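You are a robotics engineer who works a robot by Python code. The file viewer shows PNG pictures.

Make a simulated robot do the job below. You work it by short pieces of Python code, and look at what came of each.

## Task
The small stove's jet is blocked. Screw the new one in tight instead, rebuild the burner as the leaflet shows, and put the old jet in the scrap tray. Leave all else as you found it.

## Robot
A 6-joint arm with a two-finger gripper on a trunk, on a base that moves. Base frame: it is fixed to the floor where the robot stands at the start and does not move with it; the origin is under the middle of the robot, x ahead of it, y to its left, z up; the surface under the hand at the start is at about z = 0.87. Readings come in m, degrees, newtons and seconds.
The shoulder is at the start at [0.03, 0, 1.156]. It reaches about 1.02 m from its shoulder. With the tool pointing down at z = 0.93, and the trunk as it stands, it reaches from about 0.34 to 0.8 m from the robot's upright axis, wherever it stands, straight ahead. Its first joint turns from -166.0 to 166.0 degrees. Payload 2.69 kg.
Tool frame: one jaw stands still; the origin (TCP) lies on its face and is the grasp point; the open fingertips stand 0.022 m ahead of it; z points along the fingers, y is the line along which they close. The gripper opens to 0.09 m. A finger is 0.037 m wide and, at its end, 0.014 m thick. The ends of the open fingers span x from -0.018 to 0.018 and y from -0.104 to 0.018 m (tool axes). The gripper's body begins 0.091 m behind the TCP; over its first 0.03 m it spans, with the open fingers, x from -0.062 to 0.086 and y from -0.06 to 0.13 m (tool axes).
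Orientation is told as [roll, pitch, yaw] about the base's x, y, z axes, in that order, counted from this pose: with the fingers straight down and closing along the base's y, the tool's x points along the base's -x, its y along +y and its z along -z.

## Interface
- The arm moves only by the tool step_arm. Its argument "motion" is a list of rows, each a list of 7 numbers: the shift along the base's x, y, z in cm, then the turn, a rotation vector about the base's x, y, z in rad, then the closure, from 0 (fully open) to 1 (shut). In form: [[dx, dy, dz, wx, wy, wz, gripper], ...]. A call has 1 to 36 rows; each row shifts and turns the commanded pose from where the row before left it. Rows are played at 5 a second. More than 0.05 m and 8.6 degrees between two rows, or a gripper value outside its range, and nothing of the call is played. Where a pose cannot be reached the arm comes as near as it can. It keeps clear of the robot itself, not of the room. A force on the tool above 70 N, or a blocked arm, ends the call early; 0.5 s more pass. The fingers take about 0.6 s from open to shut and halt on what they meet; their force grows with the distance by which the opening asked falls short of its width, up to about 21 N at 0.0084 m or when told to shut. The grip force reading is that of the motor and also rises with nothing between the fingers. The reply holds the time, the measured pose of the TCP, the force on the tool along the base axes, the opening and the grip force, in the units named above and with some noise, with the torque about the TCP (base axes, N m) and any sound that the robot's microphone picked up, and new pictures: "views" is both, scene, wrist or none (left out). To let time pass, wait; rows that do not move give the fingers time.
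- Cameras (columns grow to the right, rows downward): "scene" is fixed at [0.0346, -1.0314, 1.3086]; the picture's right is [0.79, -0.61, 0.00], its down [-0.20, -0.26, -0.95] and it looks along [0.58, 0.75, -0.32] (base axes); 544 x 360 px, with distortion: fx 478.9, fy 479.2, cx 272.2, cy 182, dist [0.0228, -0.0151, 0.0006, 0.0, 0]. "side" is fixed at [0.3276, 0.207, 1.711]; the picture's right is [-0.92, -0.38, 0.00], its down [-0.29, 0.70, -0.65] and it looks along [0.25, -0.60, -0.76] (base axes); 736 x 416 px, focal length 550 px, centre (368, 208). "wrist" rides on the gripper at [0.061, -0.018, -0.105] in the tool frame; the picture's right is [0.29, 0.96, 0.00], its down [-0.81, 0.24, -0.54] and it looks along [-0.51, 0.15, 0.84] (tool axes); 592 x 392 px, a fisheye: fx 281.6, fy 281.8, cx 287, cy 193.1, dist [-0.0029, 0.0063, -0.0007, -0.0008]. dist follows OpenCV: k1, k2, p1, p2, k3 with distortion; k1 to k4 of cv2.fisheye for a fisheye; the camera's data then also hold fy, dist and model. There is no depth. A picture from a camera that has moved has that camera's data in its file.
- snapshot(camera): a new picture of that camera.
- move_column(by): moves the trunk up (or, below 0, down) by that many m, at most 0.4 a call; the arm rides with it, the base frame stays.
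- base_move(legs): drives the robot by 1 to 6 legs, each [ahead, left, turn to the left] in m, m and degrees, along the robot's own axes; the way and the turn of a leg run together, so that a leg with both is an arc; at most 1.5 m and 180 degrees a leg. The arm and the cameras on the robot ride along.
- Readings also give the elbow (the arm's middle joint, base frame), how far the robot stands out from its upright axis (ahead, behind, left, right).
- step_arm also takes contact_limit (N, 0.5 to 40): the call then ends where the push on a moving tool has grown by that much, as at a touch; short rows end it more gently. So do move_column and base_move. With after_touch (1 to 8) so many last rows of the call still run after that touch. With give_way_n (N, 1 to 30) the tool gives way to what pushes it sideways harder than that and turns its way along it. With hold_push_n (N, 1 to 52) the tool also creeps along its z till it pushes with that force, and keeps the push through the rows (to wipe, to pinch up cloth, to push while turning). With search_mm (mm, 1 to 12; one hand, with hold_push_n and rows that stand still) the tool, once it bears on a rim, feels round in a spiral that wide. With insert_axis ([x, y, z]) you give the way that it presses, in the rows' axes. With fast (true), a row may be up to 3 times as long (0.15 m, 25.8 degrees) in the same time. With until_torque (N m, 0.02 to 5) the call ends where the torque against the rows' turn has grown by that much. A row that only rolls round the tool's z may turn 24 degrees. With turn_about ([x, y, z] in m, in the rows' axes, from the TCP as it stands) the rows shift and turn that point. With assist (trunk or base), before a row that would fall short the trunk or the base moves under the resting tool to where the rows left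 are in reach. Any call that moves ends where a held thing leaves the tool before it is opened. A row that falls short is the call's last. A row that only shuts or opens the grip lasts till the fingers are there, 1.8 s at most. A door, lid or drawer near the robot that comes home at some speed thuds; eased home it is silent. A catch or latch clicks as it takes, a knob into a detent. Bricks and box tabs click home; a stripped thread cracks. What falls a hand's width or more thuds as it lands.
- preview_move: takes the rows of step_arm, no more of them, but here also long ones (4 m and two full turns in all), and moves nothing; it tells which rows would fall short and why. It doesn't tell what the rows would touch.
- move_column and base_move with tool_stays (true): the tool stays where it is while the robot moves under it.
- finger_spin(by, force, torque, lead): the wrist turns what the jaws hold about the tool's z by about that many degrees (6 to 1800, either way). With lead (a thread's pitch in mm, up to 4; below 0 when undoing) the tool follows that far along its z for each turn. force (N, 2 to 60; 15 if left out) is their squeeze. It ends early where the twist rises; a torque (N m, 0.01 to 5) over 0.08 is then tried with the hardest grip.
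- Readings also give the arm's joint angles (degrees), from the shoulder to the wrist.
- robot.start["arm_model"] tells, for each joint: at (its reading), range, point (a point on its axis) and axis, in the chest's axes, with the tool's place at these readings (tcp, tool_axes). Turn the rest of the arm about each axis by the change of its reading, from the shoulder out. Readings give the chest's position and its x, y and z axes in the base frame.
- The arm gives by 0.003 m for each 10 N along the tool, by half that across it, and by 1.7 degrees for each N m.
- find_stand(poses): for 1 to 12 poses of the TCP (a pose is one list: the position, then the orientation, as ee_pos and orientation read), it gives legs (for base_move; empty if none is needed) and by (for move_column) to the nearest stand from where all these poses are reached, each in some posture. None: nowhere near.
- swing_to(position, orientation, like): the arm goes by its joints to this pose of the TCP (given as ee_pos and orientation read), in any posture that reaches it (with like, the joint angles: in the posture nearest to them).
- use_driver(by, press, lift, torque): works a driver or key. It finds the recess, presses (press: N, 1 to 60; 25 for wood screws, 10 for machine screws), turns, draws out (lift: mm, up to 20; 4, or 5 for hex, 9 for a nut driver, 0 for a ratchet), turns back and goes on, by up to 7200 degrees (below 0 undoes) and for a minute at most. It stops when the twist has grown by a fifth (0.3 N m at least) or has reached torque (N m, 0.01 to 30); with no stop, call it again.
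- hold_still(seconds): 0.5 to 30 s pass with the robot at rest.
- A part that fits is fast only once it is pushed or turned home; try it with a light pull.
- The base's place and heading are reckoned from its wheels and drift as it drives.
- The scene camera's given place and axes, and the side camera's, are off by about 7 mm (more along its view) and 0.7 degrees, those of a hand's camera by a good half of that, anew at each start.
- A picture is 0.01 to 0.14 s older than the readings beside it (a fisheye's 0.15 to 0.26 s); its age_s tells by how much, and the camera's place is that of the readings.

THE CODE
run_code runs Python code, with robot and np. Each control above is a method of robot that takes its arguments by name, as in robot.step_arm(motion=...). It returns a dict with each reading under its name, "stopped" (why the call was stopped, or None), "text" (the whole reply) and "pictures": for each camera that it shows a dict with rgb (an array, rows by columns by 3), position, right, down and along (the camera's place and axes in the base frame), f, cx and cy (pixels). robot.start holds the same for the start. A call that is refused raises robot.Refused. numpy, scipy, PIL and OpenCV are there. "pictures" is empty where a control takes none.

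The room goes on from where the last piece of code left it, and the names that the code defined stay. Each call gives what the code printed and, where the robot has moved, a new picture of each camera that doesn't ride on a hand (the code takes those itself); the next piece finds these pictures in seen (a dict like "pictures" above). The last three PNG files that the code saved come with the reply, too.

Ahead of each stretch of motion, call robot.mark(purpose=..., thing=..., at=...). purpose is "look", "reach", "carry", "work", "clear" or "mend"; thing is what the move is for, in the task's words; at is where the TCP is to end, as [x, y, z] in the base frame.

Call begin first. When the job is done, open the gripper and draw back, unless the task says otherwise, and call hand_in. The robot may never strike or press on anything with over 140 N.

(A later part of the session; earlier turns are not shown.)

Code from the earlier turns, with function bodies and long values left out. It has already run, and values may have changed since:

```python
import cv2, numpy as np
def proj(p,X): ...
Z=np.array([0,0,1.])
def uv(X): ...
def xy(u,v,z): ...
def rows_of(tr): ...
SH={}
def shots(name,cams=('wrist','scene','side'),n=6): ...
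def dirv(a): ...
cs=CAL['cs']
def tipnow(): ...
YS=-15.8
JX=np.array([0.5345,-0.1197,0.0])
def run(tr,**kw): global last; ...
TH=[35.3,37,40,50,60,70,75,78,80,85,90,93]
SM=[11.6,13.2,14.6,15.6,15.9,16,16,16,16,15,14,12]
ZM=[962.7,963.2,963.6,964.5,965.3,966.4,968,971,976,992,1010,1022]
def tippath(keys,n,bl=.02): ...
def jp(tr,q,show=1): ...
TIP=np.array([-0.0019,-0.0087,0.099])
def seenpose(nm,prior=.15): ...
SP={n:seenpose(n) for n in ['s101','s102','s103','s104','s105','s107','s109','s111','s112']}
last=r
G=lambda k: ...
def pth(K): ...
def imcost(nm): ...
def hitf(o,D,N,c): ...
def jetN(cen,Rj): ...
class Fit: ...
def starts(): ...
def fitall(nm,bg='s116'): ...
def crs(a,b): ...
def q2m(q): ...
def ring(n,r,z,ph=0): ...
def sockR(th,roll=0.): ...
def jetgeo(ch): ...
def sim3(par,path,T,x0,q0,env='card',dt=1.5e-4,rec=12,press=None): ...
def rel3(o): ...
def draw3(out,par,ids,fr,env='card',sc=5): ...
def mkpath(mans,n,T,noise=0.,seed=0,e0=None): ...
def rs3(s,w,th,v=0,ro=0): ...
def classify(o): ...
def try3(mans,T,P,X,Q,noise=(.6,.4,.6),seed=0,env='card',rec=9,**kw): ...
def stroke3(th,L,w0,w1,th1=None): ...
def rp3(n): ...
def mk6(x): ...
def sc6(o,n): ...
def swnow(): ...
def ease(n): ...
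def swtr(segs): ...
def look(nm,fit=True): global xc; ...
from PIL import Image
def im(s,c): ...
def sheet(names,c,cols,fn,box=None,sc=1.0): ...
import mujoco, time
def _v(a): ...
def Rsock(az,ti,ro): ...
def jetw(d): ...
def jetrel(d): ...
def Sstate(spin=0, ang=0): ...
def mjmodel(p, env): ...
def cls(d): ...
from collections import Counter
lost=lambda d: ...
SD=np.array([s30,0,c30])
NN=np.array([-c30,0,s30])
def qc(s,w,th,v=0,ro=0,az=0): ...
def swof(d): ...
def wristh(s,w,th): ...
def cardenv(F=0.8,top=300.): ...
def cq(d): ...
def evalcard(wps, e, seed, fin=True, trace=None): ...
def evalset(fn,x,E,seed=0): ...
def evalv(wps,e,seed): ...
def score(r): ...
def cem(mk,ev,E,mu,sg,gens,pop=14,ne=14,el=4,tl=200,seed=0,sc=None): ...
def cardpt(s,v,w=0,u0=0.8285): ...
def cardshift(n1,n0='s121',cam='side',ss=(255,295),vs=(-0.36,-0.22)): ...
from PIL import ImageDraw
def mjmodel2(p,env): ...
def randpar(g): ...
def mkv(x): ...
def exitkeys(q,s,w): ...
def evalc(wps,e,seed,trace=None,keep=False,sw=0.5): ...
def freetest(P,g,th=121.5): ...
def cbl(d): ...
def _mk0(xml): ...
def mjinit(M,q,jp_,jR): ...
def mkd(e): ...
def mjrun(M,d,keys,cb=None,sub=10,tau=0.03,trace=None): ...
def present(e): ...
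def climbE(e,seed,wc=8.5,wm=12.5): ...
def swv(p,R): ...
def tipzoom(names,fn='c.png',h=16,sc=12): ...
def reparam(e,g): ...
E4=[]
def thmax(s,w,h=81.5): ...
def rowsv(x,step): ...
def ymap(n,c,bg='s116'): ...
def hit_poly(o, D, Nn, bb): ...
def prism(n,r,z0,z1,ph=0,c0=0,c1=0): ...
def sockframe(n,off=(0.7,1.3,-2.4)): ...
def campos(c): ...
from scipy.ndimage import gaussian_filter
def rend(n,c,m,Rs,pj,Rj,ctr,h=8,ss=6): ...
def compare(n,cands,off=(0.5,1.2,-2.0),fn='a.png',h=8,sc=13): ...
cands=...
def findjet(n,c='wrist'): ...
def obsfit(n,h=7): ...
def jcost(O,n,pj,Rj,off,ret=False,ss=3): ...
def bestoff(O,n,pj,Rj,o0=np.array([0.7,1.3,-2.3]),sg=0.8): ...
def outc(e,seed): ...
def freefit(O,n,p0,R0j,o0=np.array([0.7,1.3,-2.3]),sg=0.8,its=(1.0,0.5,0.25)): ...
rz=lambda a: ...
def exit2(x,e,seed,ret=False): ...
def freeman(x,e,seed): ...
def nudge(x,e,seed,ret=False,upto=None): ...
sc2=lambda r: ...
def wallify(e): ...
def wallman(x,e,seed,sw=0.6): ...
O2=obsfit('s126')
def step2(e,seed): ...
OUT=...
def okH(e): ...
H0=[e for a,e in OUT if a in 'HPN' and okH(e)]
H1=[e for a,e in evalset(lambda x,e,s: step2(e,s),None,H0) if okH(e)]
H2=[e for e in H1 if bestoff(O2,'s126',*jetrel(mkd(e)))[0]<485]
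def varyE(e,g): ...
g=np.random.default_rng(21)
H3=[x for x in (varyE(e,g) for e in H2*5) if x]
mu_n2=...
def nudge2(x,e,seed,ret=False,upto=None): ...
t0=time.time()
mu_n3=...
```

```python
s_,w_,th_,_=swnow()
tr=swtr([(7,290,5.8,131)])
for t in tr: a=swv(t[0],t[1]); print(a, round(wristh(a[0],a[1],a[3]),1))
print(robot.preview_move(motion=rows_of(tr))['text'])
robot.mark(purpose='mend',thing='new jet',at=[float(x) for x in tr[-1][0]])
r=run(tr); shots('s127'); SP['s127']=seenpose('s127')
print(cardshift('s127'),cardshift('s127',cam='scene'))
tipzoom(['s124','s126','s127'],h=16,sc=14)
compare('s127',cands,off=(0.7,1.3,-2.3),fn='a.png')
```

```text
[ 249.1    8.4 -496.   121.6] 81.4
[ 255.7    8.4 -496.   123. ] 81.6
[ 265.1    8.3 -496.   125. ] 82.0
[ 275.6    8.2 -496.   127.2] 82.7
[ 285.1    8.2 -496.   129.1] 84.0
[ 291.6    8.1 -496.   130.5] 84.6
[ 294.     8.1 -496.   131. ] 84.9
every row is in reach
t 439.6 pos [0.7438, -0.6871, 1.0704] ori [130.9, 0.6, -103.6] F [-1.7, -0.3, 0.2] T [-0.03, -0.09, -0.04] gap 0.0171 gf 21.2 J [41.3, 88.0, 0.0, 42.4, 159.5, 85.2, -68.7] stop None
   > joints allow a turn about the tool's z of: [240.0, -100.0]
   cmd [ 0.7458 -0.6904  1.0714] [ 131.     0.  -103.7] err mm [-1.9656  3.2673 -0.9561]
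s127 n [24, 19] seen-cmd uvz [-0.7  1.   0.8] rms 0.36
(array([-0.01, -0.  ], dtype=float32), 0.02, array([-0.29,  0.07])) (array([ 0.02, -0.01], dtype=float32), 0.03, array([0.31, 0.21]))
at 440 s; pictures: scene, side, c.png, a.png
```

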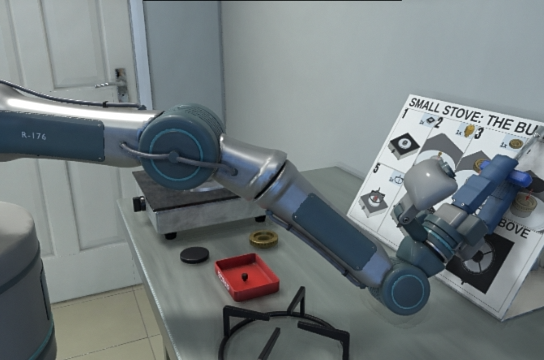

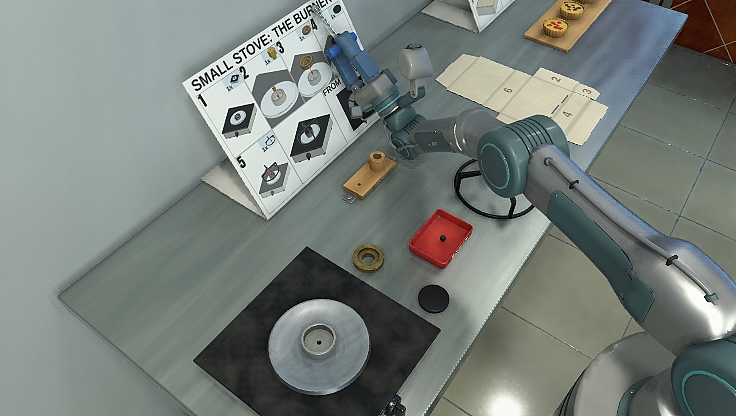

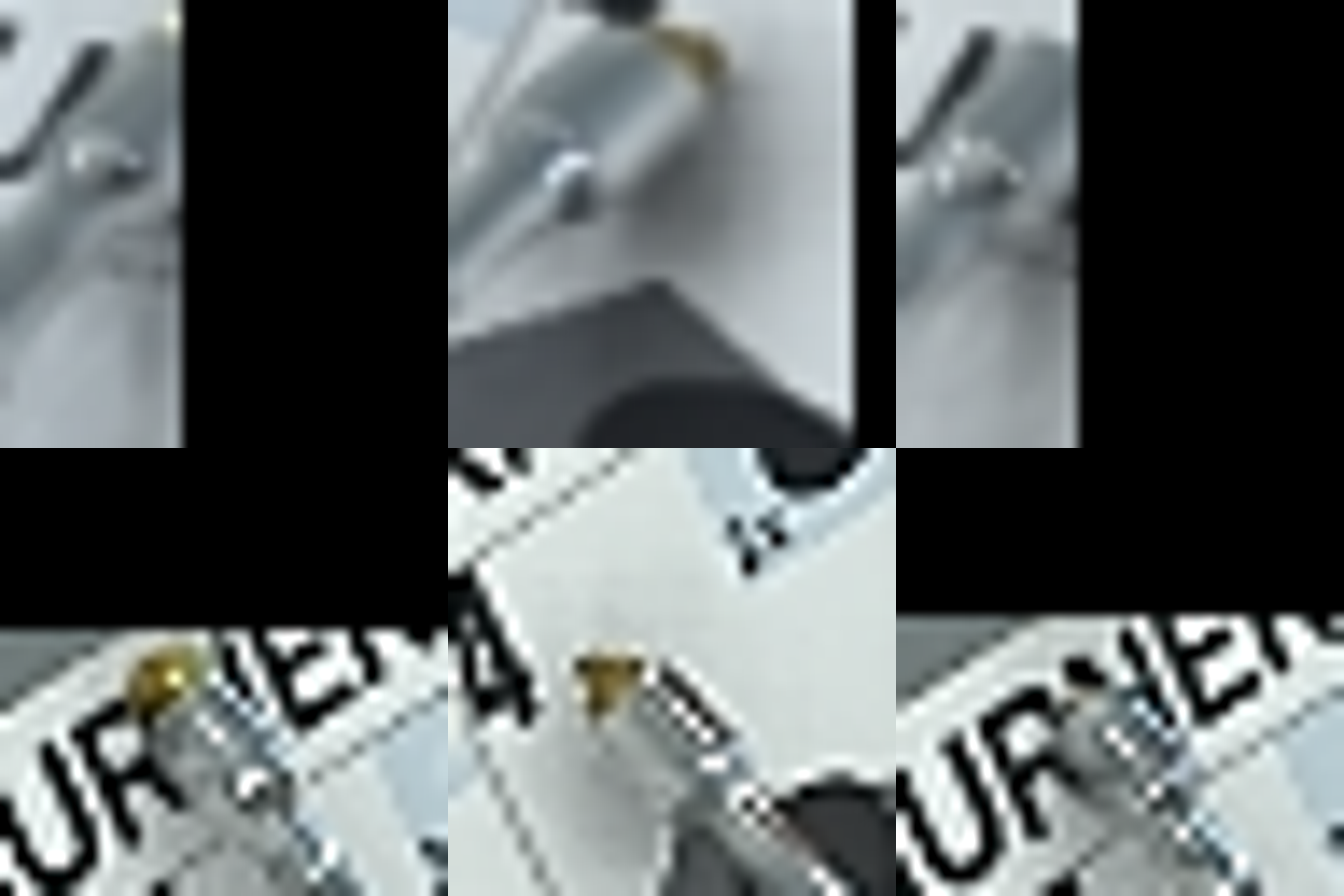

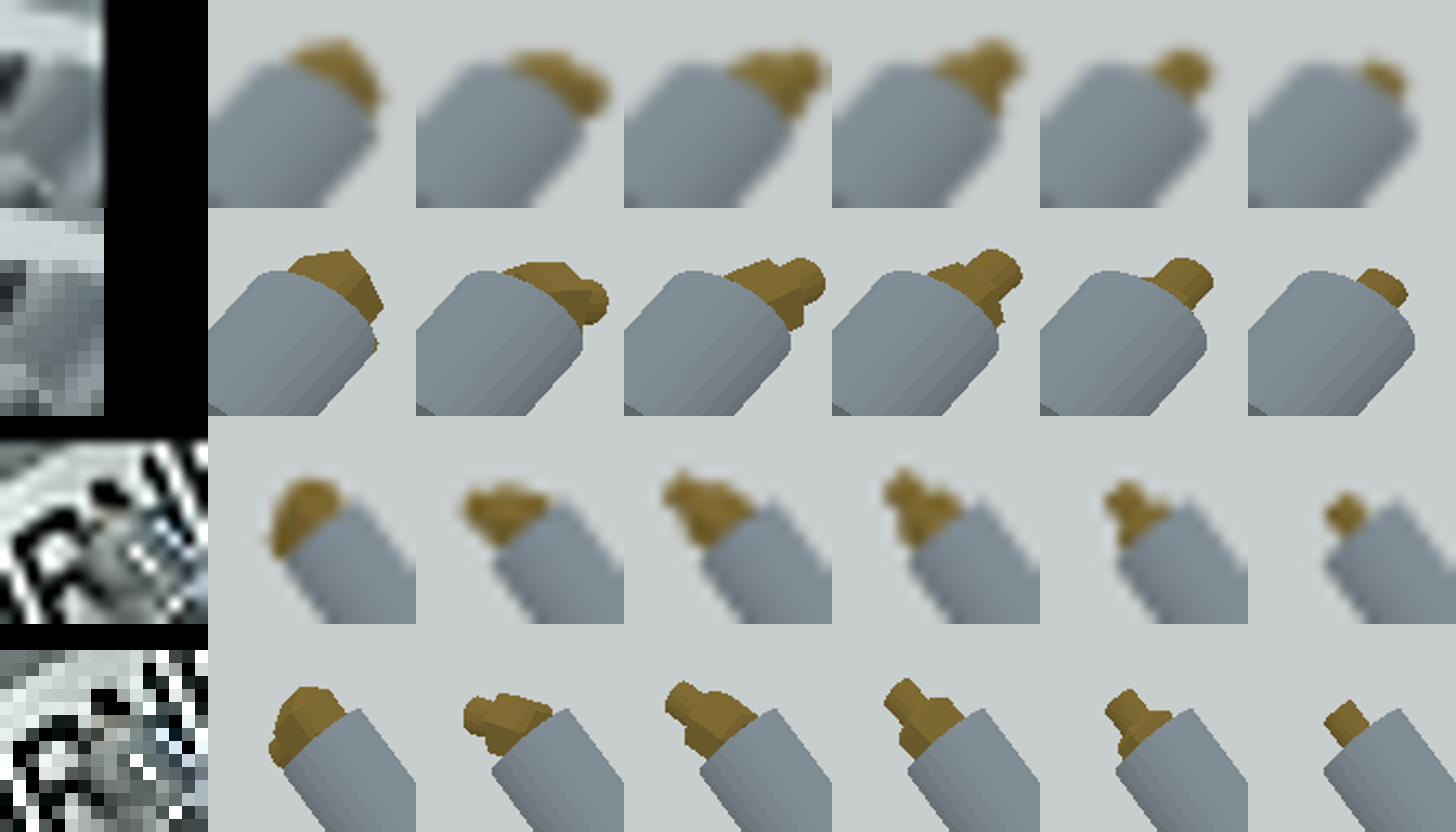

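```python
print(last['text'])
ims=[]
for c in ('side','scene'):
    ya,yb,A=ymap('s127',c,bg='s123')
    dd=gaussian_filter(ya-yb,0.8)
    ims.append(dd)
    from scipy.ndimage import label,maximum_position
    lab,n=label(dd>9); print(c,[(maximum_position(dd,lab,i+1),round(float(dd[lab==i+1].max())),int((lab==i+1).sum())) for i in range(n)][:30])
Image.fromarray(np.clip(128+ims[0]*6,0,255).astype(np.uint8)).resize((1472,832),Image.NEAREST).save('a.png')
ya,yb,A=ymap('s127','side'); print(np.round(ya[0:10,309:322]-yb[0:10,309:322]).astype(int))
I1=Image.fromarray(im('s127','side')[0:220,230:500]).resize((1080,880),Image.LANCZOS); I1.save('b.png')
Image.fromarray(im('s127','scene')[90:360,290:544]).resize((1016,1080),Image.LANCZOS).save('c.png')
```

```text
t: 439.6
ee_pos: [0.7438, -0.6871, 1.0704]
orientation: [130.9, 0.6, -103.6]
wrist_force: [-1.7, -0.3, 0.2]
wrist_torque: [-0.03, -0.09, -0.04]
finger_gap: 0.0171
finger_force: 21.2
joint angles: [41.3, 88.0, 0.0, 42.4, 159.5, 85.2, -68.7]
elbow: [0.332, -0.4334, 1.1322]
joints allow a turn about the tool's z of: [240.0, -100.0]
trunk travel left (down, up): [-0.225, 0.315]
robot x, y, heading: [-0.0012, -0.1664, -0.3]
stands out: [0.782, 0.27, 0.27, 0.56]
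chest position: [0.0036, -0.1679, 1.1565]
chest axes: [[1.0, -0.0054, -0.0035], [0.0054, 1.0, 0.0027], [0.0035, -0.0027, 1.0]]
side [((np.int64(21), np.int64(329)), 9, 1), ((np.int64(26), np.int64(333)), 13, 4), ((np.int64(32), np.int64(355)), 43, 59), ((np.int64(45), np.int64(359)), 22, 117), ((np.int64(42), np.int64(419)), 10, 3), ((np.int64(45), np.int64(333)), 22, 60), ((np.int64(73), np.int64(356)), 11, 14), ((np.int64(72), np.int64(379)), 12, 3), ((np.int64(76), np.int64(358)), 10, 2), ((np.int64(79), np.int64(360)), 11, 6), ((np.int64(84), np.int64(396)), 10, 3), ((np.int64(93), np.int64(400)), 13, 5), ((np.int64(107), np.int64(485)), 14, 16), ((np.int64(122), np.int64(558)), 36, 393), ((np.int64(141), np.int64(492)), 9, 1), ((np.int64(173), np.int64(587)), 30, 585), ((np.int64(144), np.int64(450)), 24, 16), ((np.int64(142), np.int64(494)), 9, 1), ((np.int64(145), np.int64(498)), 11, 9), ((np.int64(227), np.int64(601)), 9, 1), ((np.int64(228), np.int64(602)), 10, 1), ((np.int64(229), np.int64(603)), 10, 1), ((np.int64(230), np.int64(604)), 10, 1), ((np.int64(231), np.int64(605)), 9, 1), ((np.int64(240), np.int64(684)), 16, 46)]
scene [((np.int64(102), np.int64(133)), 10, 10), ((np.int64(111), np.int64(17)), 9, 11), ((np.int64(112), np.int64(29)), 10, 4), ((np.int64(113), np.int64(37)), 10, 7), ((np.int64(117), np.int64(78)), 12, 113), ((np.int64(126), np.int64(139)), 34, 315), ((np.int64(125), np.int64(174)), 11, 15), ((np.int64(126), np.int64(166)), 9, 1), ((np.int64(127), np.int64(183)), 9, 2), ((np.int64(128), np.int64(186)), 10, 2), ((np.int64(130), np.int64(189)), 12, 15), ((np.int64(130), np.int64(158)), 9, 1), ((np.int64(135), np.int64(195)), 10, 1), ((np.int64(136), np.int64(196)), 9, 1), ((np.int64(151), np.int64(228)), 23, 235), ((np.int64(159), np.int64(485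)), 49, 191), ((np.int64(153), np.int64(138)), 10, 3), ((np.int64(173), np.int64(189)), 14, 96), ((np.int64(174), np.int64(260)), 26, 103), ((np.int64(166), np.int64(197)), 11, 5), ((np.int64(172), np.int64(527)), 41, 98), ((np.int64(168), np.int64(195)), 10, 1), ((np.int64(169), np.int64(194)), 10, 1), ((np.int64(173), np.int64(479)), 23, 90), ((np.int64(174), np.int64(514)), 10, 5), ((np.int64(180), np.int64(276)), 29, 66), ((np.int64(194), np.int64(282)), 18, 76), ((np.int64(184), np.int64(295)), 9, 1), ((np.int64(187), np.int64(298)), 10, 12), ((np.int64(190), np.int64(457)), 9, 1)]
[[  0  -1   0   0  -1   0   0   0   0   0   0   0  -4]
 [  0   0  -1   0   0   0   0   0   0   0   0   0   0]
 [  0   0   0   0   0   0  -1   0  -1   0   0   0   0]
 [  0   0   0   2   0   1  -2  -3   0  -2   0   0   0]
 [  0   0   0   5   2   2  -4  -3  -5  -2   0   0   0]
 [ -1   0   3  10  12   6  -6 -10 -10   0  -5  -2   0]
 [  0   0   3   5   8   2  -4 -12 -14 -13  -8   0  -2]
 [ -4   0  -2   2   0  -2  -6  -8 -16 -17  -3  -9  -1]
 [  0  -2  -2  -1  -2  -2   2  -6  -7 -12 -16  -8  -2]
 [ -1   0  -3  -2  -3  -2  -4   0  -3  -6 -10 -10  -6]]
at 440 s; pictures: a.png, b.png, c.png
```

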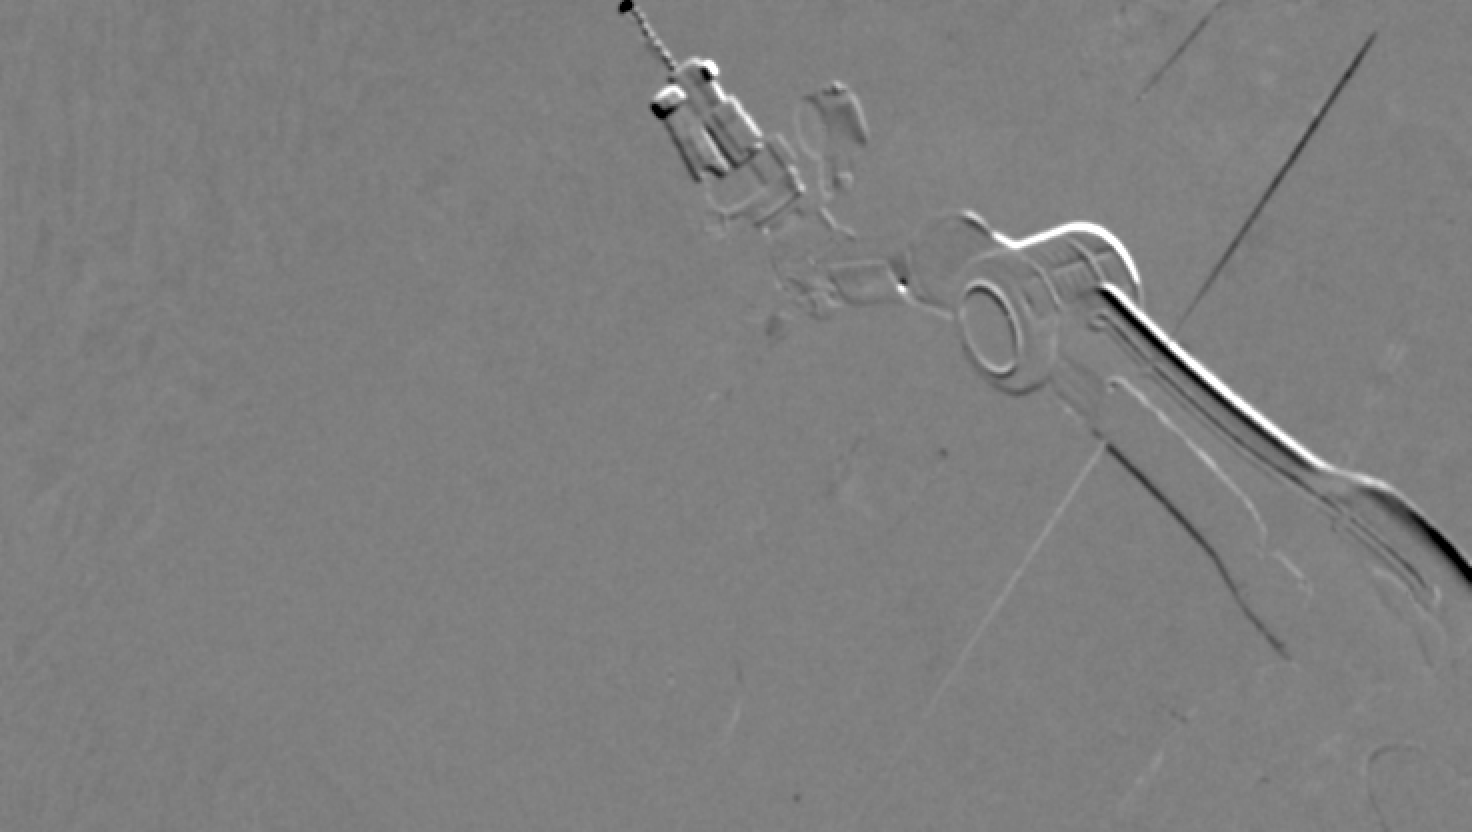

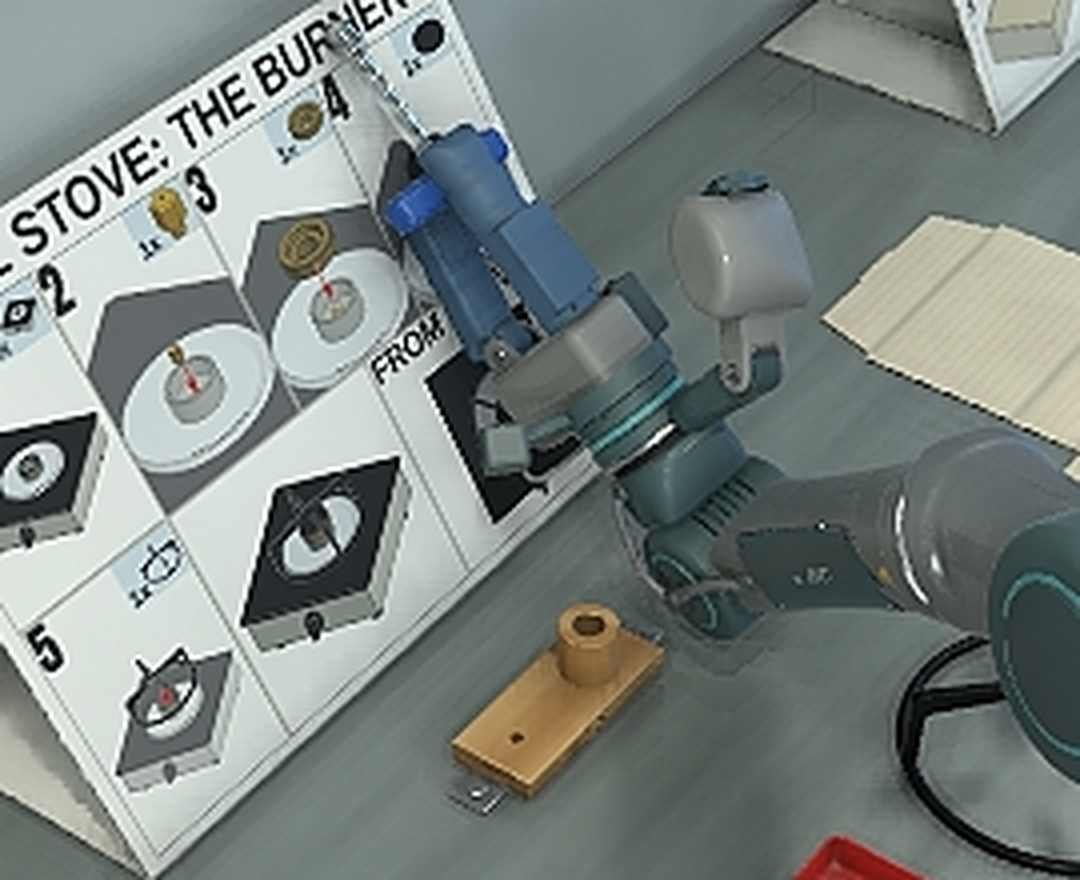

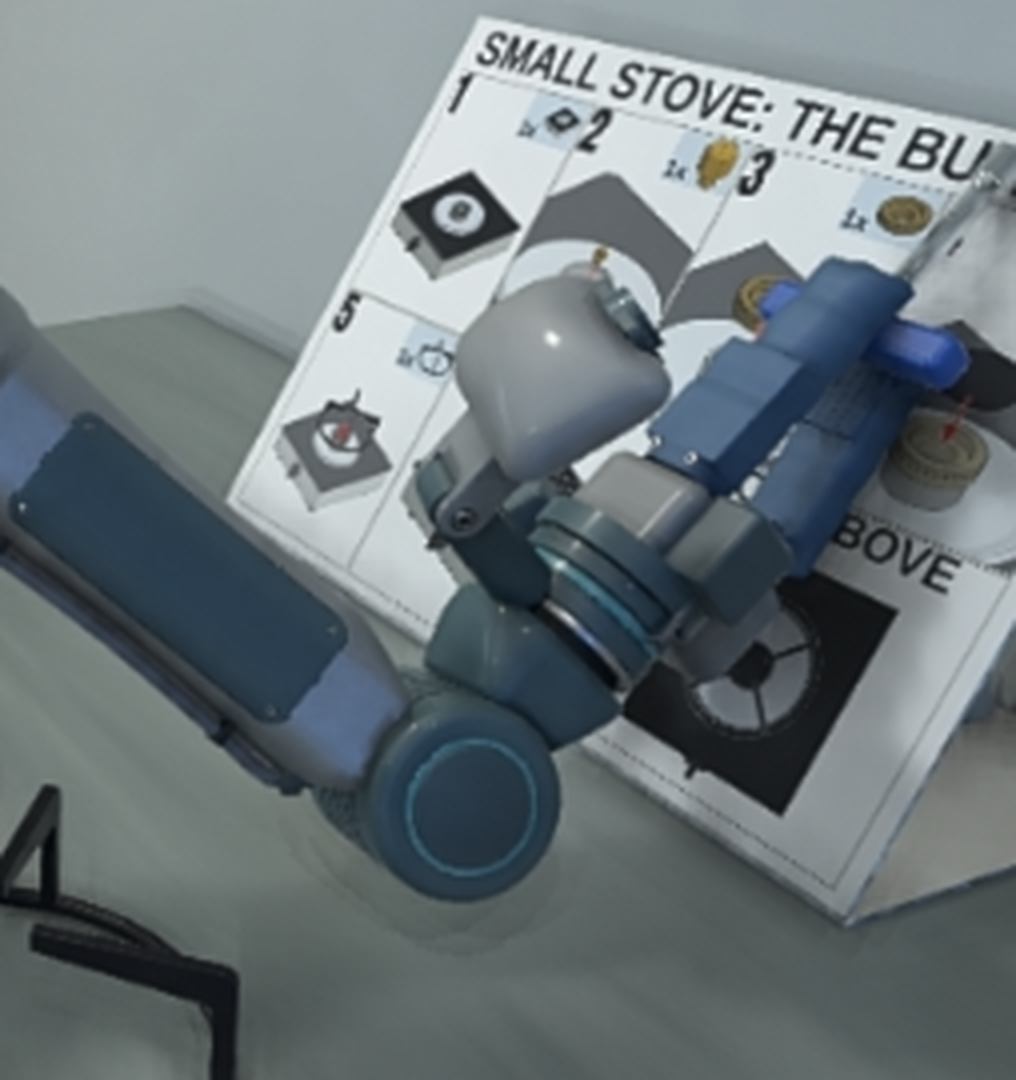

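```python
print(np.round(tipnow(),4),JX,TH,SM,ZM,YS)
JX2=np.array([JX[0],JX[1],0.0])
keys=[(xy(0.905,-0.49,1.13),-13.0,117),(xy(0.84,-0.42,1.105),-2,107),(xy(0.73,-0.26,1.095),30,104),(xy(0.60,-0.08,1.085),62,102),(JX2+dirv(74.2)*0.012+Z*1.06,74.2,99),(JX2+dirv(74.2)*0.012+Z*1.022,74.2,93)]
tr=tippath(keys,30)
rows=rows_of(tr); A_=np.array(rows); print(np.round(np.linalg.norm(A_[:,:3],axis=1),1)); print(np.round(np.degrees(np.linalg.norm(A_[:,3:6],axis=1)),1))
print(robot.preview_move(motion=rows)['text']); q=np.array(last['joint angles'])[[0,1,3,4,5,6]]; _=jp(tr,q,2)
for t in tr[::3]:
    tip=t[0]+t[1]@TIP; wc=tip-t[1][:,2]*0.267; print(np.round(uv(wc),3),end=' ')
a=Image.fromarray(im('s97','wrist')[40:280,200:380]); b=Image.fromarray(im('s127','wrist')[40:280,200:380])
Image.fromarray(np.hstack([np.array(a),np.array(b)])).resize((1080,720),Image.LANCZOS).save('a.png')
```

```text
[ 0.8235 -0.7113  1.1297] [ 0.5345 -0.1197  0.    ] [35.3, 37, 40, 50, 60, 70, 75, 78, 80, 85, 90, 93] [11.6, 13.2, 14.6, 15.6, 15.9, 16, 16, 16, 16, 15, 14, 12] [962.7, 963.2, 963.6, 964.5, 965.3, 966.4, 968, 971, 976, 992, 1010, 1022] -15.8
[8.2 1.1 1.7 2.1 2.1 2.  1.9 1.8 1.8 1.8 1.8 1.8 1.8 1.9 1.9 1.9 1.9 1.9 2.  2.  2.  2.1 2.2 2.2 2.2 2.3 1.6 1.2 0.9 0.3]
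[14.5  1.9  2.9  3.5  3.8  3.8  4.1  4.1  4.1  4.1  4.1  4.1  4.1  3.8  3.6  3.6  3.6  3.6  3.6  3.6  3.6  3.5  3.   2.7  2.7  2.7  2.3  2.5  1.9  0.6]
every row is in reach
0 [ 46.  67.  80. 150.  88. -72.] e0.0 tip uv [ 0.9019 -0.4867  1.1288] tilt 116.5 d -12.5
2 [ 47.  63.  87. 145.  89. -72.] e0.0 tip uv [ 0.8808 -0.4639  1.1207] tilt 113.3 d -8.9
4 [ 49.  59.  95. 137.  90. -72.] e0.0 tip uv [ 0.8489 -0.4294  1.1086] tilt 108.4 d -3.4
6 [ 51.  57.  99. 128.  92. -70.] e0.0 tip uv [ 0.8192 -0.3897  1.1031] tilt 106.4 d 4.1
8 [ 52.  56. 100. 119.  95. -69.] e0.0 tip uv [ 0.7908 -0.3484  1.1005] tilt 105.7 d 12.3
10 [ 52.  56. 101. 111.  97. -68.] e0.0 tip uv [ 0.7624 -0.3071  1.0979] tilt 104.9 d 20.6
12 [ 52.  56. 102. 104. 100. -68.] e0.0 tip uv [ 0.7339 -0.2658  1.0954] tilt 104.1 d 28.8
14 [ 51.  55. 103.  98. 102. -68.] e0.0 tip uv [ 0.7047 -0.225   1.0931] tilt 103.6 d 36.2
16 [ 49.  55. 104.  92. 103. -69.] e0.0 tip uv [ 0.6754 -0.1844  1.0908] tilt 103.2 d 43.4
18 [ 47.  54. 106.  87. 105. -69.] e0.0 tip uv [ 0.646  -0.1437  1.0885] tilt 102.7 d 50.7
20 [ 44.  54. 107.  82. 106. -70.] e0.0 tip uv [ 0.6167 -0.1031  1.0863] tilt 102.3 d 57.9
22 [ 41.  54. 108.  79. 106. -72.] e0.0 tip uv [ 0.5904 -0.0611  1.0804] tilt 101.4 d 64.3
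24 [ 36.  53. 110.  77. 104. -73.] e0.0 tip uv [ 0.5682 -0.0174  1.0697] tilt 100.2 d 69.5
26 [ 33.  54. 110.  76. 102. -74.] e0.0 tip uv [0.55   0.0186 1.0538] tilt 98.0 d 73.8
28 [ 32.  54. 110.  75.  98. -75.] e0.0 tip uv [0.5481 0.0223 1.026 ] tilt 93.6 d 74.2
[ 0.663 -0.492  1.01 ] [ 0.618 -0.479  1.02 ] [ 0.575 -0.468  1.028] [ 0.554 -0.457  1.029] [ 0.543 -0.441  1.03 ] [ 0.536 -0.414  1.03 ] [ 0.533 -0.379  1.03 ] [ 0.535 -0.335  1.029] [ 0.537 -0.278  1.023] [ 0.538 -0.243  1.012]
at 440 s; pictures: scene, side, a.png
```

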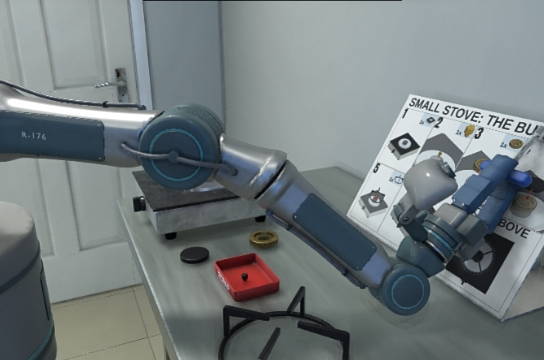

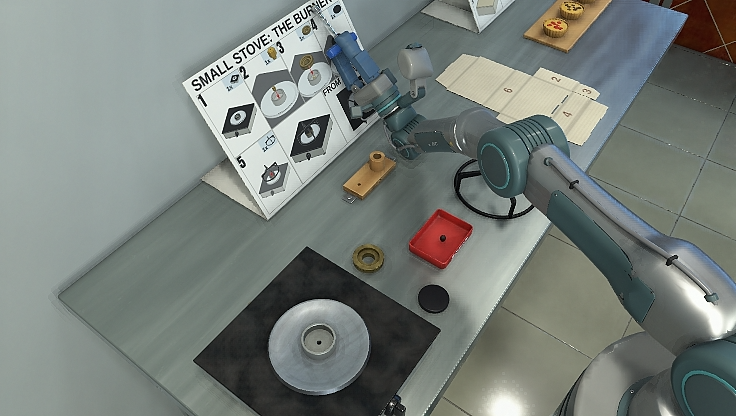

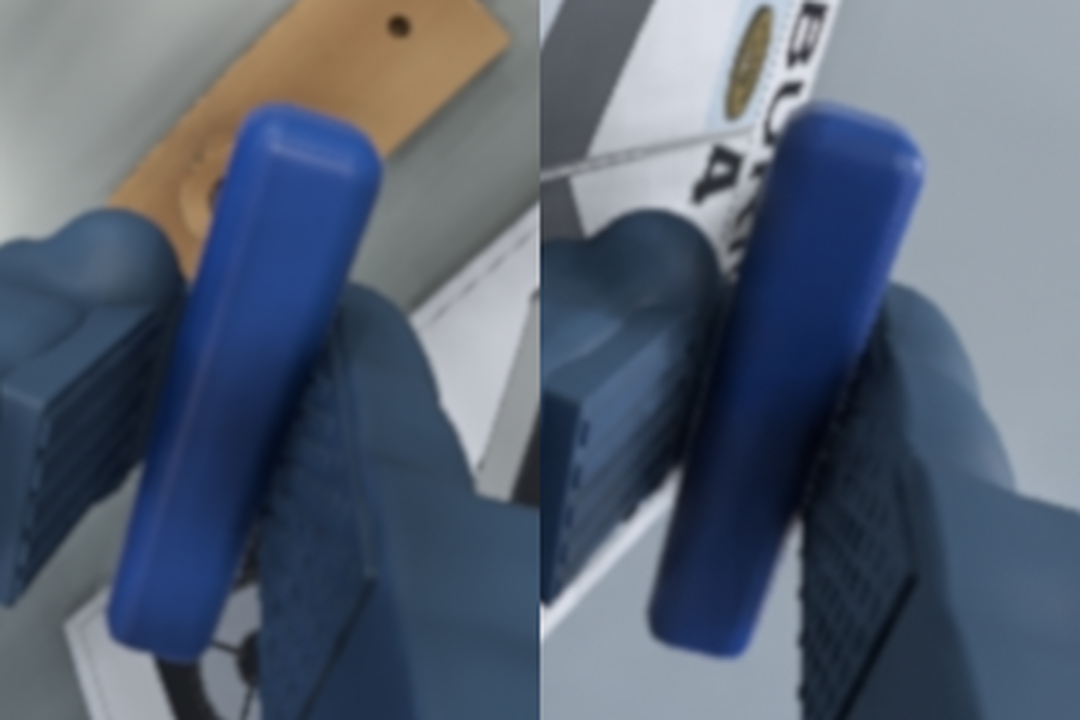

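```python
keys=[(tipnow(),-13.7,131)]+keys
tr=tippath(keys,34)
rows=rows_of(tr); A_=np.array(rows); print(np.round(np.linalg.norm(A_[:,:3],axis=1),1)); print(np.round(np.degrees(np.linalg.norm(A_[:,3:6],axis=1)),1))
pv=robot.preview_move(motion=rows)['text']; print(pv)
print([round(float((t[0]+t[1]@TIP-t[1][:,2]*0.267)[2]),3) for t in tr[:8]])
if pv.startswith('every row'):
    robot.mark(purpose='carry',thing='new jet',at=[float(x) for x in tr[-1][0]])
    r=run(tr); shots('s128'); tipzoom(['s34','s128'],h=24,sc=10)
```

```text
[0.5 1.4 2.1 2.5 2.3 2.1 2.1 2.1 1.9 1.8 1.8 1.8 1.8 1.7 1.7 1.7 1.8 1.8 1.8 1.9 1.9 1.9 1.9 1.9 2.  2.  2.1 2.2 2.2 2.1 1.4 1.1 0.8 0.2]
[0.9 2.4 3.7 4.5 4.  3.7 3.7 3.6 3.6 4.  4.  4.  4.  4.  4.  4.  3.8 3.5 3.5 3.5 3.5 3.5 3.5 3.5 3.5 3.1 2.7 2.6 2.6 2.5 2.1 2.3 1.7 0.5]
every row is in reach
[0.958, 0.967, 0.981, 0.998, 1.01, 1.015, 1.02, 1.024]
t 447.3 pos [0.5062, -0.2019, 1.0267] ori [92.8, 0.2, -15.9] F [0.3, -0.3, 0.2] T [-0.02, 0.01, -0.02] gap 0.0171 gf 20.9 J [32.6, 53.4, 0.0, 111.1, 74.3, 97.2, -75.1] stop None
   > joints allow a turn about the tool's z of: [240.0, -90.0]
   cmd [ 0.5089 -0.2032  1.0255] [ 93.    0.  -15.8] err mm [-2.6964  1.3032  1.1932]
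at 447 s; pictures: scene, side, c.png
```

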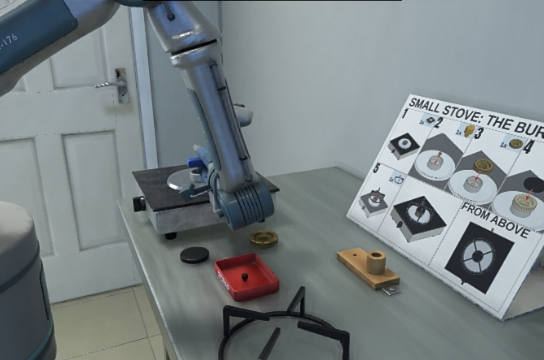

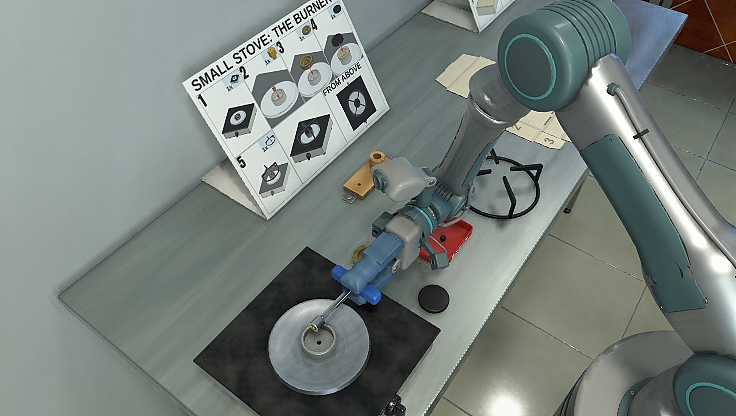

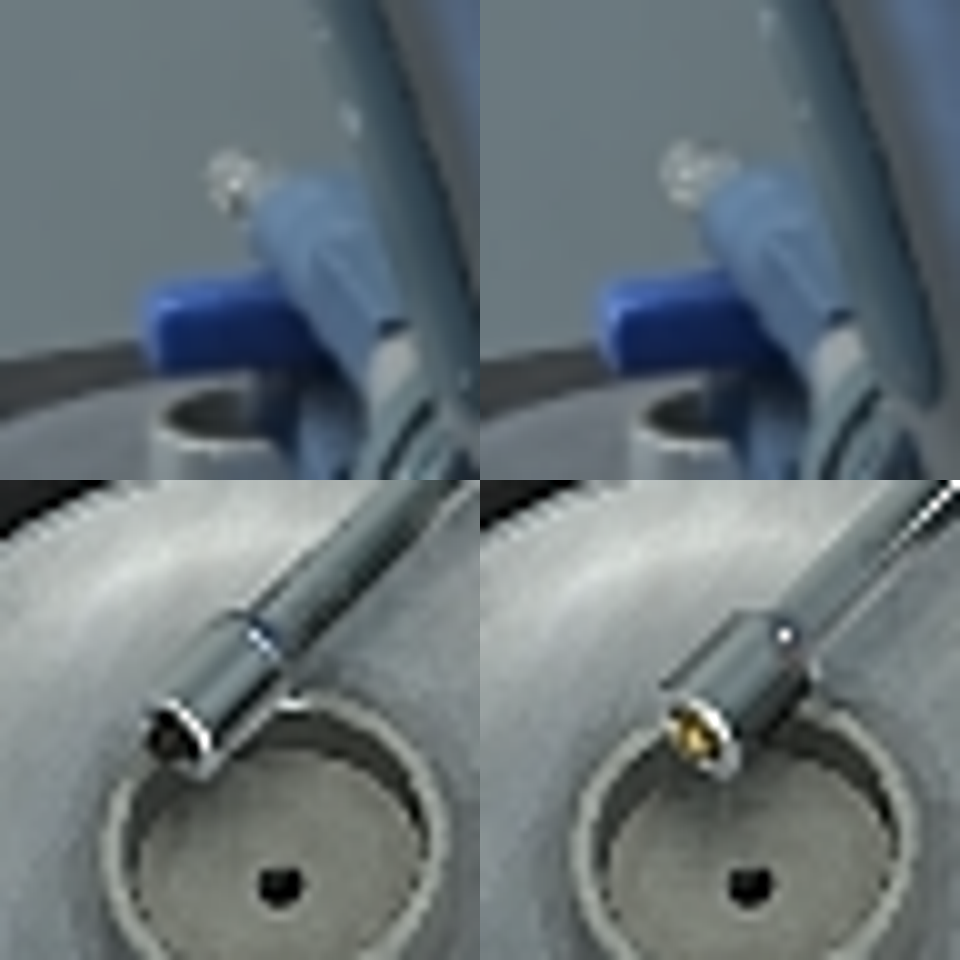

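```python
for n in ['s128','s34','s33','s32','s31','s30','s29','s25']:
    p,R=SH[n]['cmd'][0],SH[n]['cmd'][1]; print(n,np.round(p,4),np.round(np.array(SH[n]['r']['ee_pos'])-p,4),'JX in tool',np.round(R.T@(np.array([JX[0],JX[1],(p+R@TIP)[2]])-p)*1e3,1))
try: SP['s128']=seenpose('s128')
except Exception as e: print(e)
def sockcurves(tip,R,r=0.0077,L=0.02):
    t=np.linspace(0,2*np.pi,40); ring=np.outer(np.cos(t),R[:,0])*r+np.outer(np.sin(t),R[:,1])*r
    return [tip+ring,tip+ring-R[:,2]*L,np.array([tip-R[:,2]*s for s in np.linspace(0,0.08,20)])]
def ringc(c,r,z): t=np.linspace(0,2*np.pi,60); return np.c_[c[0]+r*np.cos(t),c[1]+r*np.sin(t),np.full(60,z)]
def ov(n,c,ctr,h,sc,curves,cols=None,gam=1.0):
    px=np.ravel(proj(cs[c],ctr)); x,y=int(round(px[0])),int(round(px[1]))
    A=np.pad(SH[n][c]['rgb'],((100,100),(100,100),(0,0)))[y+100-h:y+100+h,x+100-h:x+100+h].astype(float)
    I=Image.fromarray((255*(A/255)**gam).astype(np.uint8)).resize((2*h*sc,2*h*sc),Image.BICUBIC); D_=ImageDraw.Draw(I)
    for i,cv_ in enumerate(curves):
        q=(np.array(proj(cs[c],cv_))-[x-h,y-h]+0.5)*sc
        for p_ in q: D_.ellipse([p_[0]-1,p_[1]-1,p_[0]+1,p_[1]+1],fill=(cols or ['red'])[i%len(cols or ['red'])])
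    return np.array(I)
cup=[ringc(JX,0.0035,0.957),ringc(JX,0.0224,0.9705)]
p,R=SH['s128']['cmd'][:2]; tip=p+R@TIP
ctr=np.array([JX[0],JX[1],0.99])
Image.fromarray(np.hstack([ov('s128',c,ctr,32,12,sockcurves(tip,R)+cup,['red']*3+['lime']*2) for c in ('side','scene')])).save('a.png')
```

```text
s128 [ 0.5089 -0.2032  1.0255] [-0.0027  0.0013  0.0012] JX in tool [-1.9 -8.1 87. ]
s34 [ 0.5104 -0.2036  1.0251] [ 0.0017  0.0025 -0.0003] JX in tool [-0.3 -8.1 87. ]
s33 [ 0.5157 -0.1851  1.0187] [-0.0006  0.0029 -0.0004] JX in tool [ -0.3 -16.   85. ]
s32 [ 0.5245 -0.1572  1.0483] [ 0.0003 -0.0003 -0.0006] JX in tool [  0.3 -17.9  92.5]
s31 [ 0.5289 -0.1308  1.061 ] [ 0.0003 -0.0024 -0.0001] JX in tool [ -1.9 -14.5  97.4]
s30 [ 0.5301 -0.1345  1.0541] [-0.0015  0.0008  0.0018] JX in tool [ -0.2 -31.7  85.7]
s29 [ 0.5304 -0.1431  1.088 ] [-0.0005  0.0012 -0.002 ] JX in tool [ -0.7 -23.7  99. ]
s25 [ 0.5316 -0.1104  1.0545] [ 0.0008 -0.0016  0.0009] JX in tool [ 0.1 -9.7 99. ]
s128 n [12, 16] seen-cmd uvz [-3.1  2.8  2.6] rms 0.26
at 447 s; pictures: a.png
```

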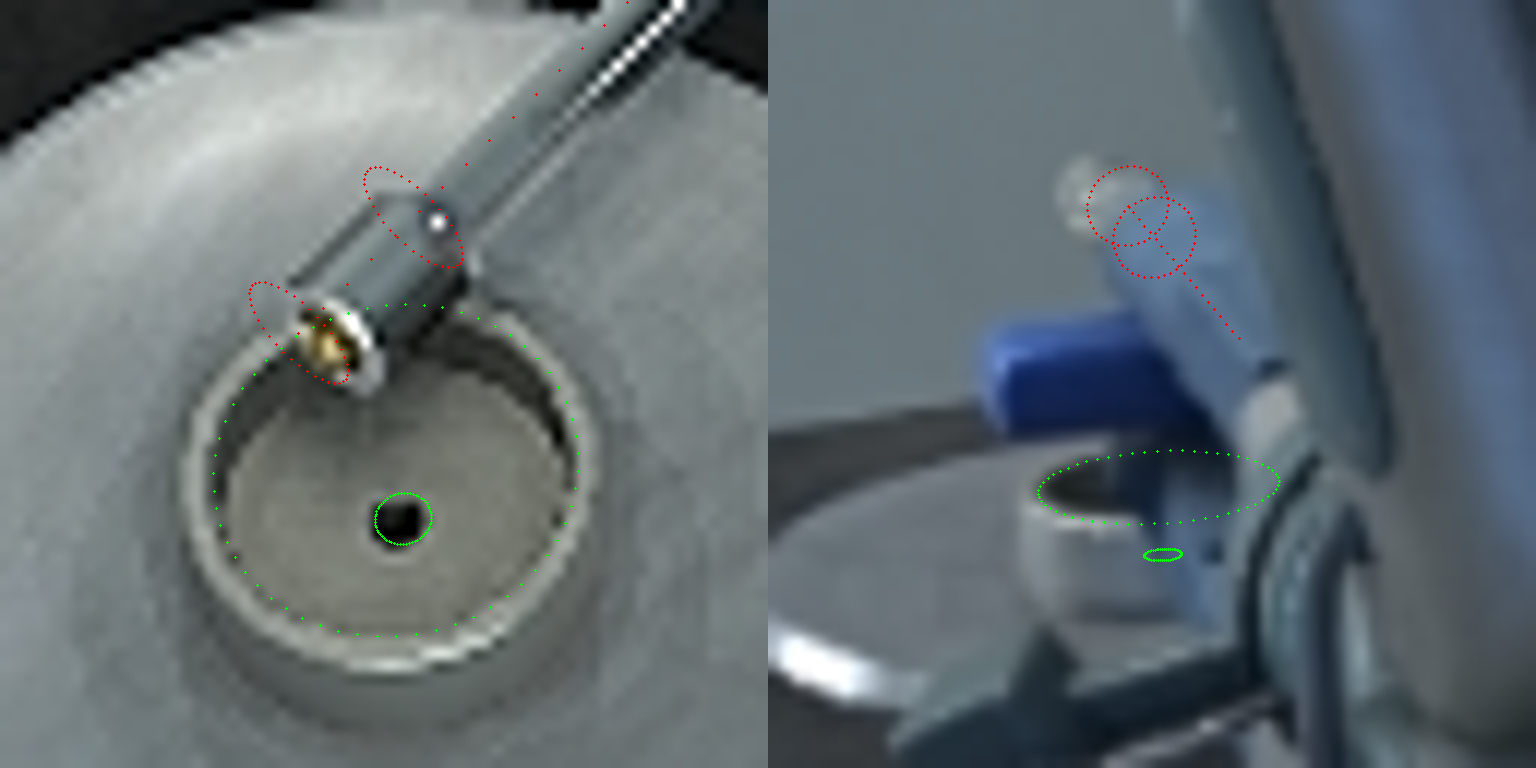

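```python
def cupenv(hd=0.0,hr=3.2):
    g=''; ms=''
    for k in range(20):
        a=k*18; r=22.4+2
        g+=f'<geom type="box" size="0.002 0.0042 0.012" pos="{r*np.cos(np.radians(a))*1e-3} {r*np.sin(np.radians(a))*1e-3} 0.0015" euler="0 0 {a}" class="e"/>'
    g+=f'<geom type="box" size="0.03 0.03 0.005" pos="0 0 {(-5-hd)*1e-3}" class="e"/>'
    if hd>0:
        for k in range(8):
            a=k*45; r=hr+11
            g+=f'<geom type="box" size="0.011 0.011 0.004" pos="{r*np.cos(np.radians(a))*1e-3} {r*np.sin(np.radians(a))*1e-3} -0.004" euler="0 0 {a}" class="e"/>'
    return (ms,g)
def cuppar(g):
    P=randpar(g); P['D']=P['H']+P['L']-g.uniform(0.0,3.0); P['ms']=g.uniform(0.25,0.9); P['me']=g.uniform(0.3,1.0); P['af']=g.uniform(9.6,10.6); return P
def cupsim(path,e,seed,err=(1.2,1.2,0.8),bias=(0,0,0),ret=False,trace=None):
    g=np.random.default_rng(seed); P,M=e; E=g.normal(size=3)*err+bias
    q=lambda th,s,z,ro=0: [s+E[0],E[1],z+E[2],0,th,ro]
    q0=q(*path[0][1:]); Rs=Rsock(*q0[3:])
    d=mjinit(M,q0,np.array(q0[:3])+Rs@np.array([0,-0.2,-P['D']+P['H']/2+0.1]),Rs)
    Fm=[0]
    def cb(d): Fm[0]=max(Fm[0],np.linalg.norm(d.qpos[:3]-d.act[:3])*1800); return False
    mjrun(M,d,[(k[0],q(*k[1:])) for k in path],cb=cb,trace=trace)
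    p,R=jetrel(d); ok=R[2,2]>0.95 and p[2]<2.5 and np.hypot(*p[:2])<1.5
    return (ok,Fm[0],p,R[:,2],E,jetw(d)) if ret else ok
g=np.random.default_rng(31); EC=[]
for i in range(50):
    P=cuppar(g); EC.append((P,mjmodel2(P,cupenv())))
inv=[(0.1,85,15,35),(0.5,80,16,19),(0.3,78,16,14),(0.3,75,16,11),(0.3,70,16,9.4),(0.5,60,15.9,8.3),(0.5,50,15.6,7.5),(0.5,40,14.6,6.6),(0.3,35,11.6,6.3),(0.6,16,6.3,5.5),(0.6,0,0,4),(0.3,0,0,4)]
t0=time.time()
for b in ((0,0,0),(0,0,2),(0,0,4),(-3,0,0),(-3,0,2),(2,0,0),(0,3,0),(0,0,-1.5)):
    r=evalset(lambda x,e,s: cupsim(x,e,s,err=(0.7,0.7,0.5),bias=b,ret=True),inv,EC)
    print(b,sum(x[0] for x in r),'F',np.round(np.percentile([x[1] for x in r],[50,90,100]),1),round(time.time()-t0))
```

```text
(0, 0, 0) 26 F [ 5.7 10.3 11.8] 5
(0, 0, 2) 10 F [5.4 8.3 8.9] 9
(0, 0, 4) 5 F [2.  3.7 6.7] 14
(-3, 0, 0) 21 F [ 6.4 11.  12.9] 19
(-3, 0, 2) 12 F [4.9 7.6 9.3] 23
(2, 0, 0) 29 F [ 5.7  8.3 10.7] 28
(0, 3, 0) 25 F [ 5.2  9.9 11.3] 33
(0, 0, -1.5) 25 F [ 6.2 10.6 12.4] 40
at 447 s; pictures: none, as the robot has not moved
```

```python
for i in range(8):
    tr_=[]; r=cupsim(inv,EC[i],i,err=(0.01,0.01,0.01),ret=True,trace=tr_); P=EC[i][0]
    print(r[0],round(r[1],1),{k:round(float(v),2) for k,v in P.items() if k in('af','ct','cb','ms','me','D','H','L')})
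    print('   ',' '.join('%d:(%.1f,%.0f|%.1f)'%(t[0][4],t[1][2],np.degrees(np.arcsin(t[2][1,2])),np.linalg.norm(t[3][:3]*1e3-t[0][:3])) for t in tr_))
```

```text
False 10.3 {'af': 9.7, 'D': 10.36, 'H': 7.83, 'ct': 1.0, 'cb': 1.0, 'L': 4.65, 'ms': 0.39, 'me': 0.6}
    85:(-6.3,-0|0.0) 80:(-6.3,-0|2.2) 78:(-6.3,-0|1.1) 75:(-6.3,-0|0.7) 70:(-6.2,-0|0.3) 61:(-2.3,-4|0.1) 51:(-1.6,-4|0.1) 41:(-1.3,6|0.2) 35:(-0.6,16|0.9) 17:(2.5,54|2.3) 1:(4.7,85|5.9) 0:(-1.3,-27|0.1)
True 1.9 {'af': 10.28, 'D': 11.32, 'H': 8.16, 'ct': 1.0, 'cb': 1.5, 'L': 5.24, 'ms': 0.7, 'me': 0.9}
    85:(-7.1,-0|0.0) 80:(-7.1,-0|2.2) 78:(-7.0,-0|1.1) 75:(-7.0,-0|0.7) 70:(-7.0,-0|0.3) 61:(-7.0,-1|0.1) 51:(-5.8,-18|0.1) 41:(-5.8,-18|0.2) 35:(-5.9,-18|0.7) 17:(-5.9,-18|0.7) 1:(-5.8,-9|0.8) 0:(-5.8,-8|0.0)
False 7.8 {'af': 10.39, 'D': 10.61, 'H': 8.27, 'ct': 0.0, 'cb': 0.0, 'L': 5.2, 'ms': 0.3, 'me': 0.98}
    85:(-6.3,0|0.0) 80:(-6.3,0|2.2) 78:(-6.3,-0|1.1) 75:(-6.2,-0|0.7) 70:(-6.2,-0|0.3) 61:(-3.1,0|0.1) 51:(-2.3,-0|0.1) 41:(-2.0,8|0.2) 35:(-1.2,18|0.9) 17:(0.9,37|3.6) 1:(4.1,23|3.4) 0:(-0.5,-26|0.0)
True 3.0 {'af': 10.1, 'D': 11.42, 'H': 8.1, 'ct': 1.0, 'cb': 0.0, 'L': 5.35, 'ms': 0.83, 'me': 0.89}
    85:(-7.2,-0|0.0) 80:(-7.2,-0|2.2) 78:(-7.2,-0|1.1) 75:(-7.2,-0|0.7) 70:(-7.2,-0|0.3) 61:(-7.2,-0|0.1) 51:(-7.2,-0|0.1) 41:(-6.3,-11|0.2) 35:(-6.3,-11|0.7) 17:(-4.3,-5|0.7) 1:(-4.6,14|2.0) 0:(-4.6,14|1.4)
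False 3.7 {'af': 9.92, 'D': 12.97, 'H': 8.07, 'ct': 1.0, 'cb': 1.0, 'L': 5.58, 'ms': 0.72, 'me': 0.77}
    85:(-8.8,-0|0.0) 80:(-8.8,-0|2.2) 78:(-8.8,-0|1.1) 75:(-8.8,-0|0.7) 70:(-8.8,-0|0.3) 61:(-8.7,-1|0.1) 51:(-8.0,-11|0.1) 41:(-7.9,-11|0.2) 35:(-7.8,-11|0.7) 17:(-4.0,12|0.8) 1:(-4.3,18|2.4) 0:(-4.6,18|1.7)
False 10.7 {'af': 10.37, 'D': 13.12, 'H': 8.24, 'ct': 1.0, 'cb': 0.0, 'L': 5.54, 'ms': 0.57, 'me': 0.78}
    85:(-8.8,-0|0.0) 80:(-8.8,-0|2.2) 78:(-8.8,-0|1.1) 75:(-8.8,-0|0.7) 70:(-8.8,-0|0.3) 61:(-8.8,-0|0.1) 51:(-2.3,-6|0.1) 41:(-2.4,8|0.2) 35:(-1.5,19|0.8) 17:(0.7,41|2.9) 1:(4.6,87|5.7) 0:(4.7,88|5.5)
False 10.2 {'af': 9.76, 'D': 12.2, 'H': 7.85, 'ct': 1.0, 'cb': 0.0, 'L': 4.61, 'ms': 0.61, 'me': 0.57}
    85:(-8.1,-0|0.0) 80:(-8.1,-0|2.2) 78:(-8.1,-0|1.1) 75:(-8.1,-0|0.7) 70:(-8.1,-0|0.3) 61:(-8.1,-0|0.1) 51:(-7.3,-0|0.1) 41:(-1.4,6|0.2) 35:(-0.9,14|1.0) 17:(-0.2,22|3.0) 1:(0.1,26|5.8) 0:(0.1,26|5.5)
False 4.2 {'af': 10.2, 'D': 11.83, 'H': 8.41, 'ct': 0.0, 'cb': 1.5, 'L': 4.72, 'ms': 0.68, 'me': 0.74}
    85:(-7.4,-0|0.0) 80:(-7.4,-0|2.2) 78:(-7.4,-0|1.1) 75:(-7.4,-0|0.7) 70:(-7.4,-0|0.3) 61:(-7.3,-1|0.1) 51:(-6.5,-13|0.1) 41:(-6.5,-13|0.2) 35:(-4.8,-12|0.7) 17:(-3.1,15|1.0) 1:(-3.5,20|2.6) 0:(-3.7,20|2.0)
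at 447 s; pictures: none, as the robot has not moved
```

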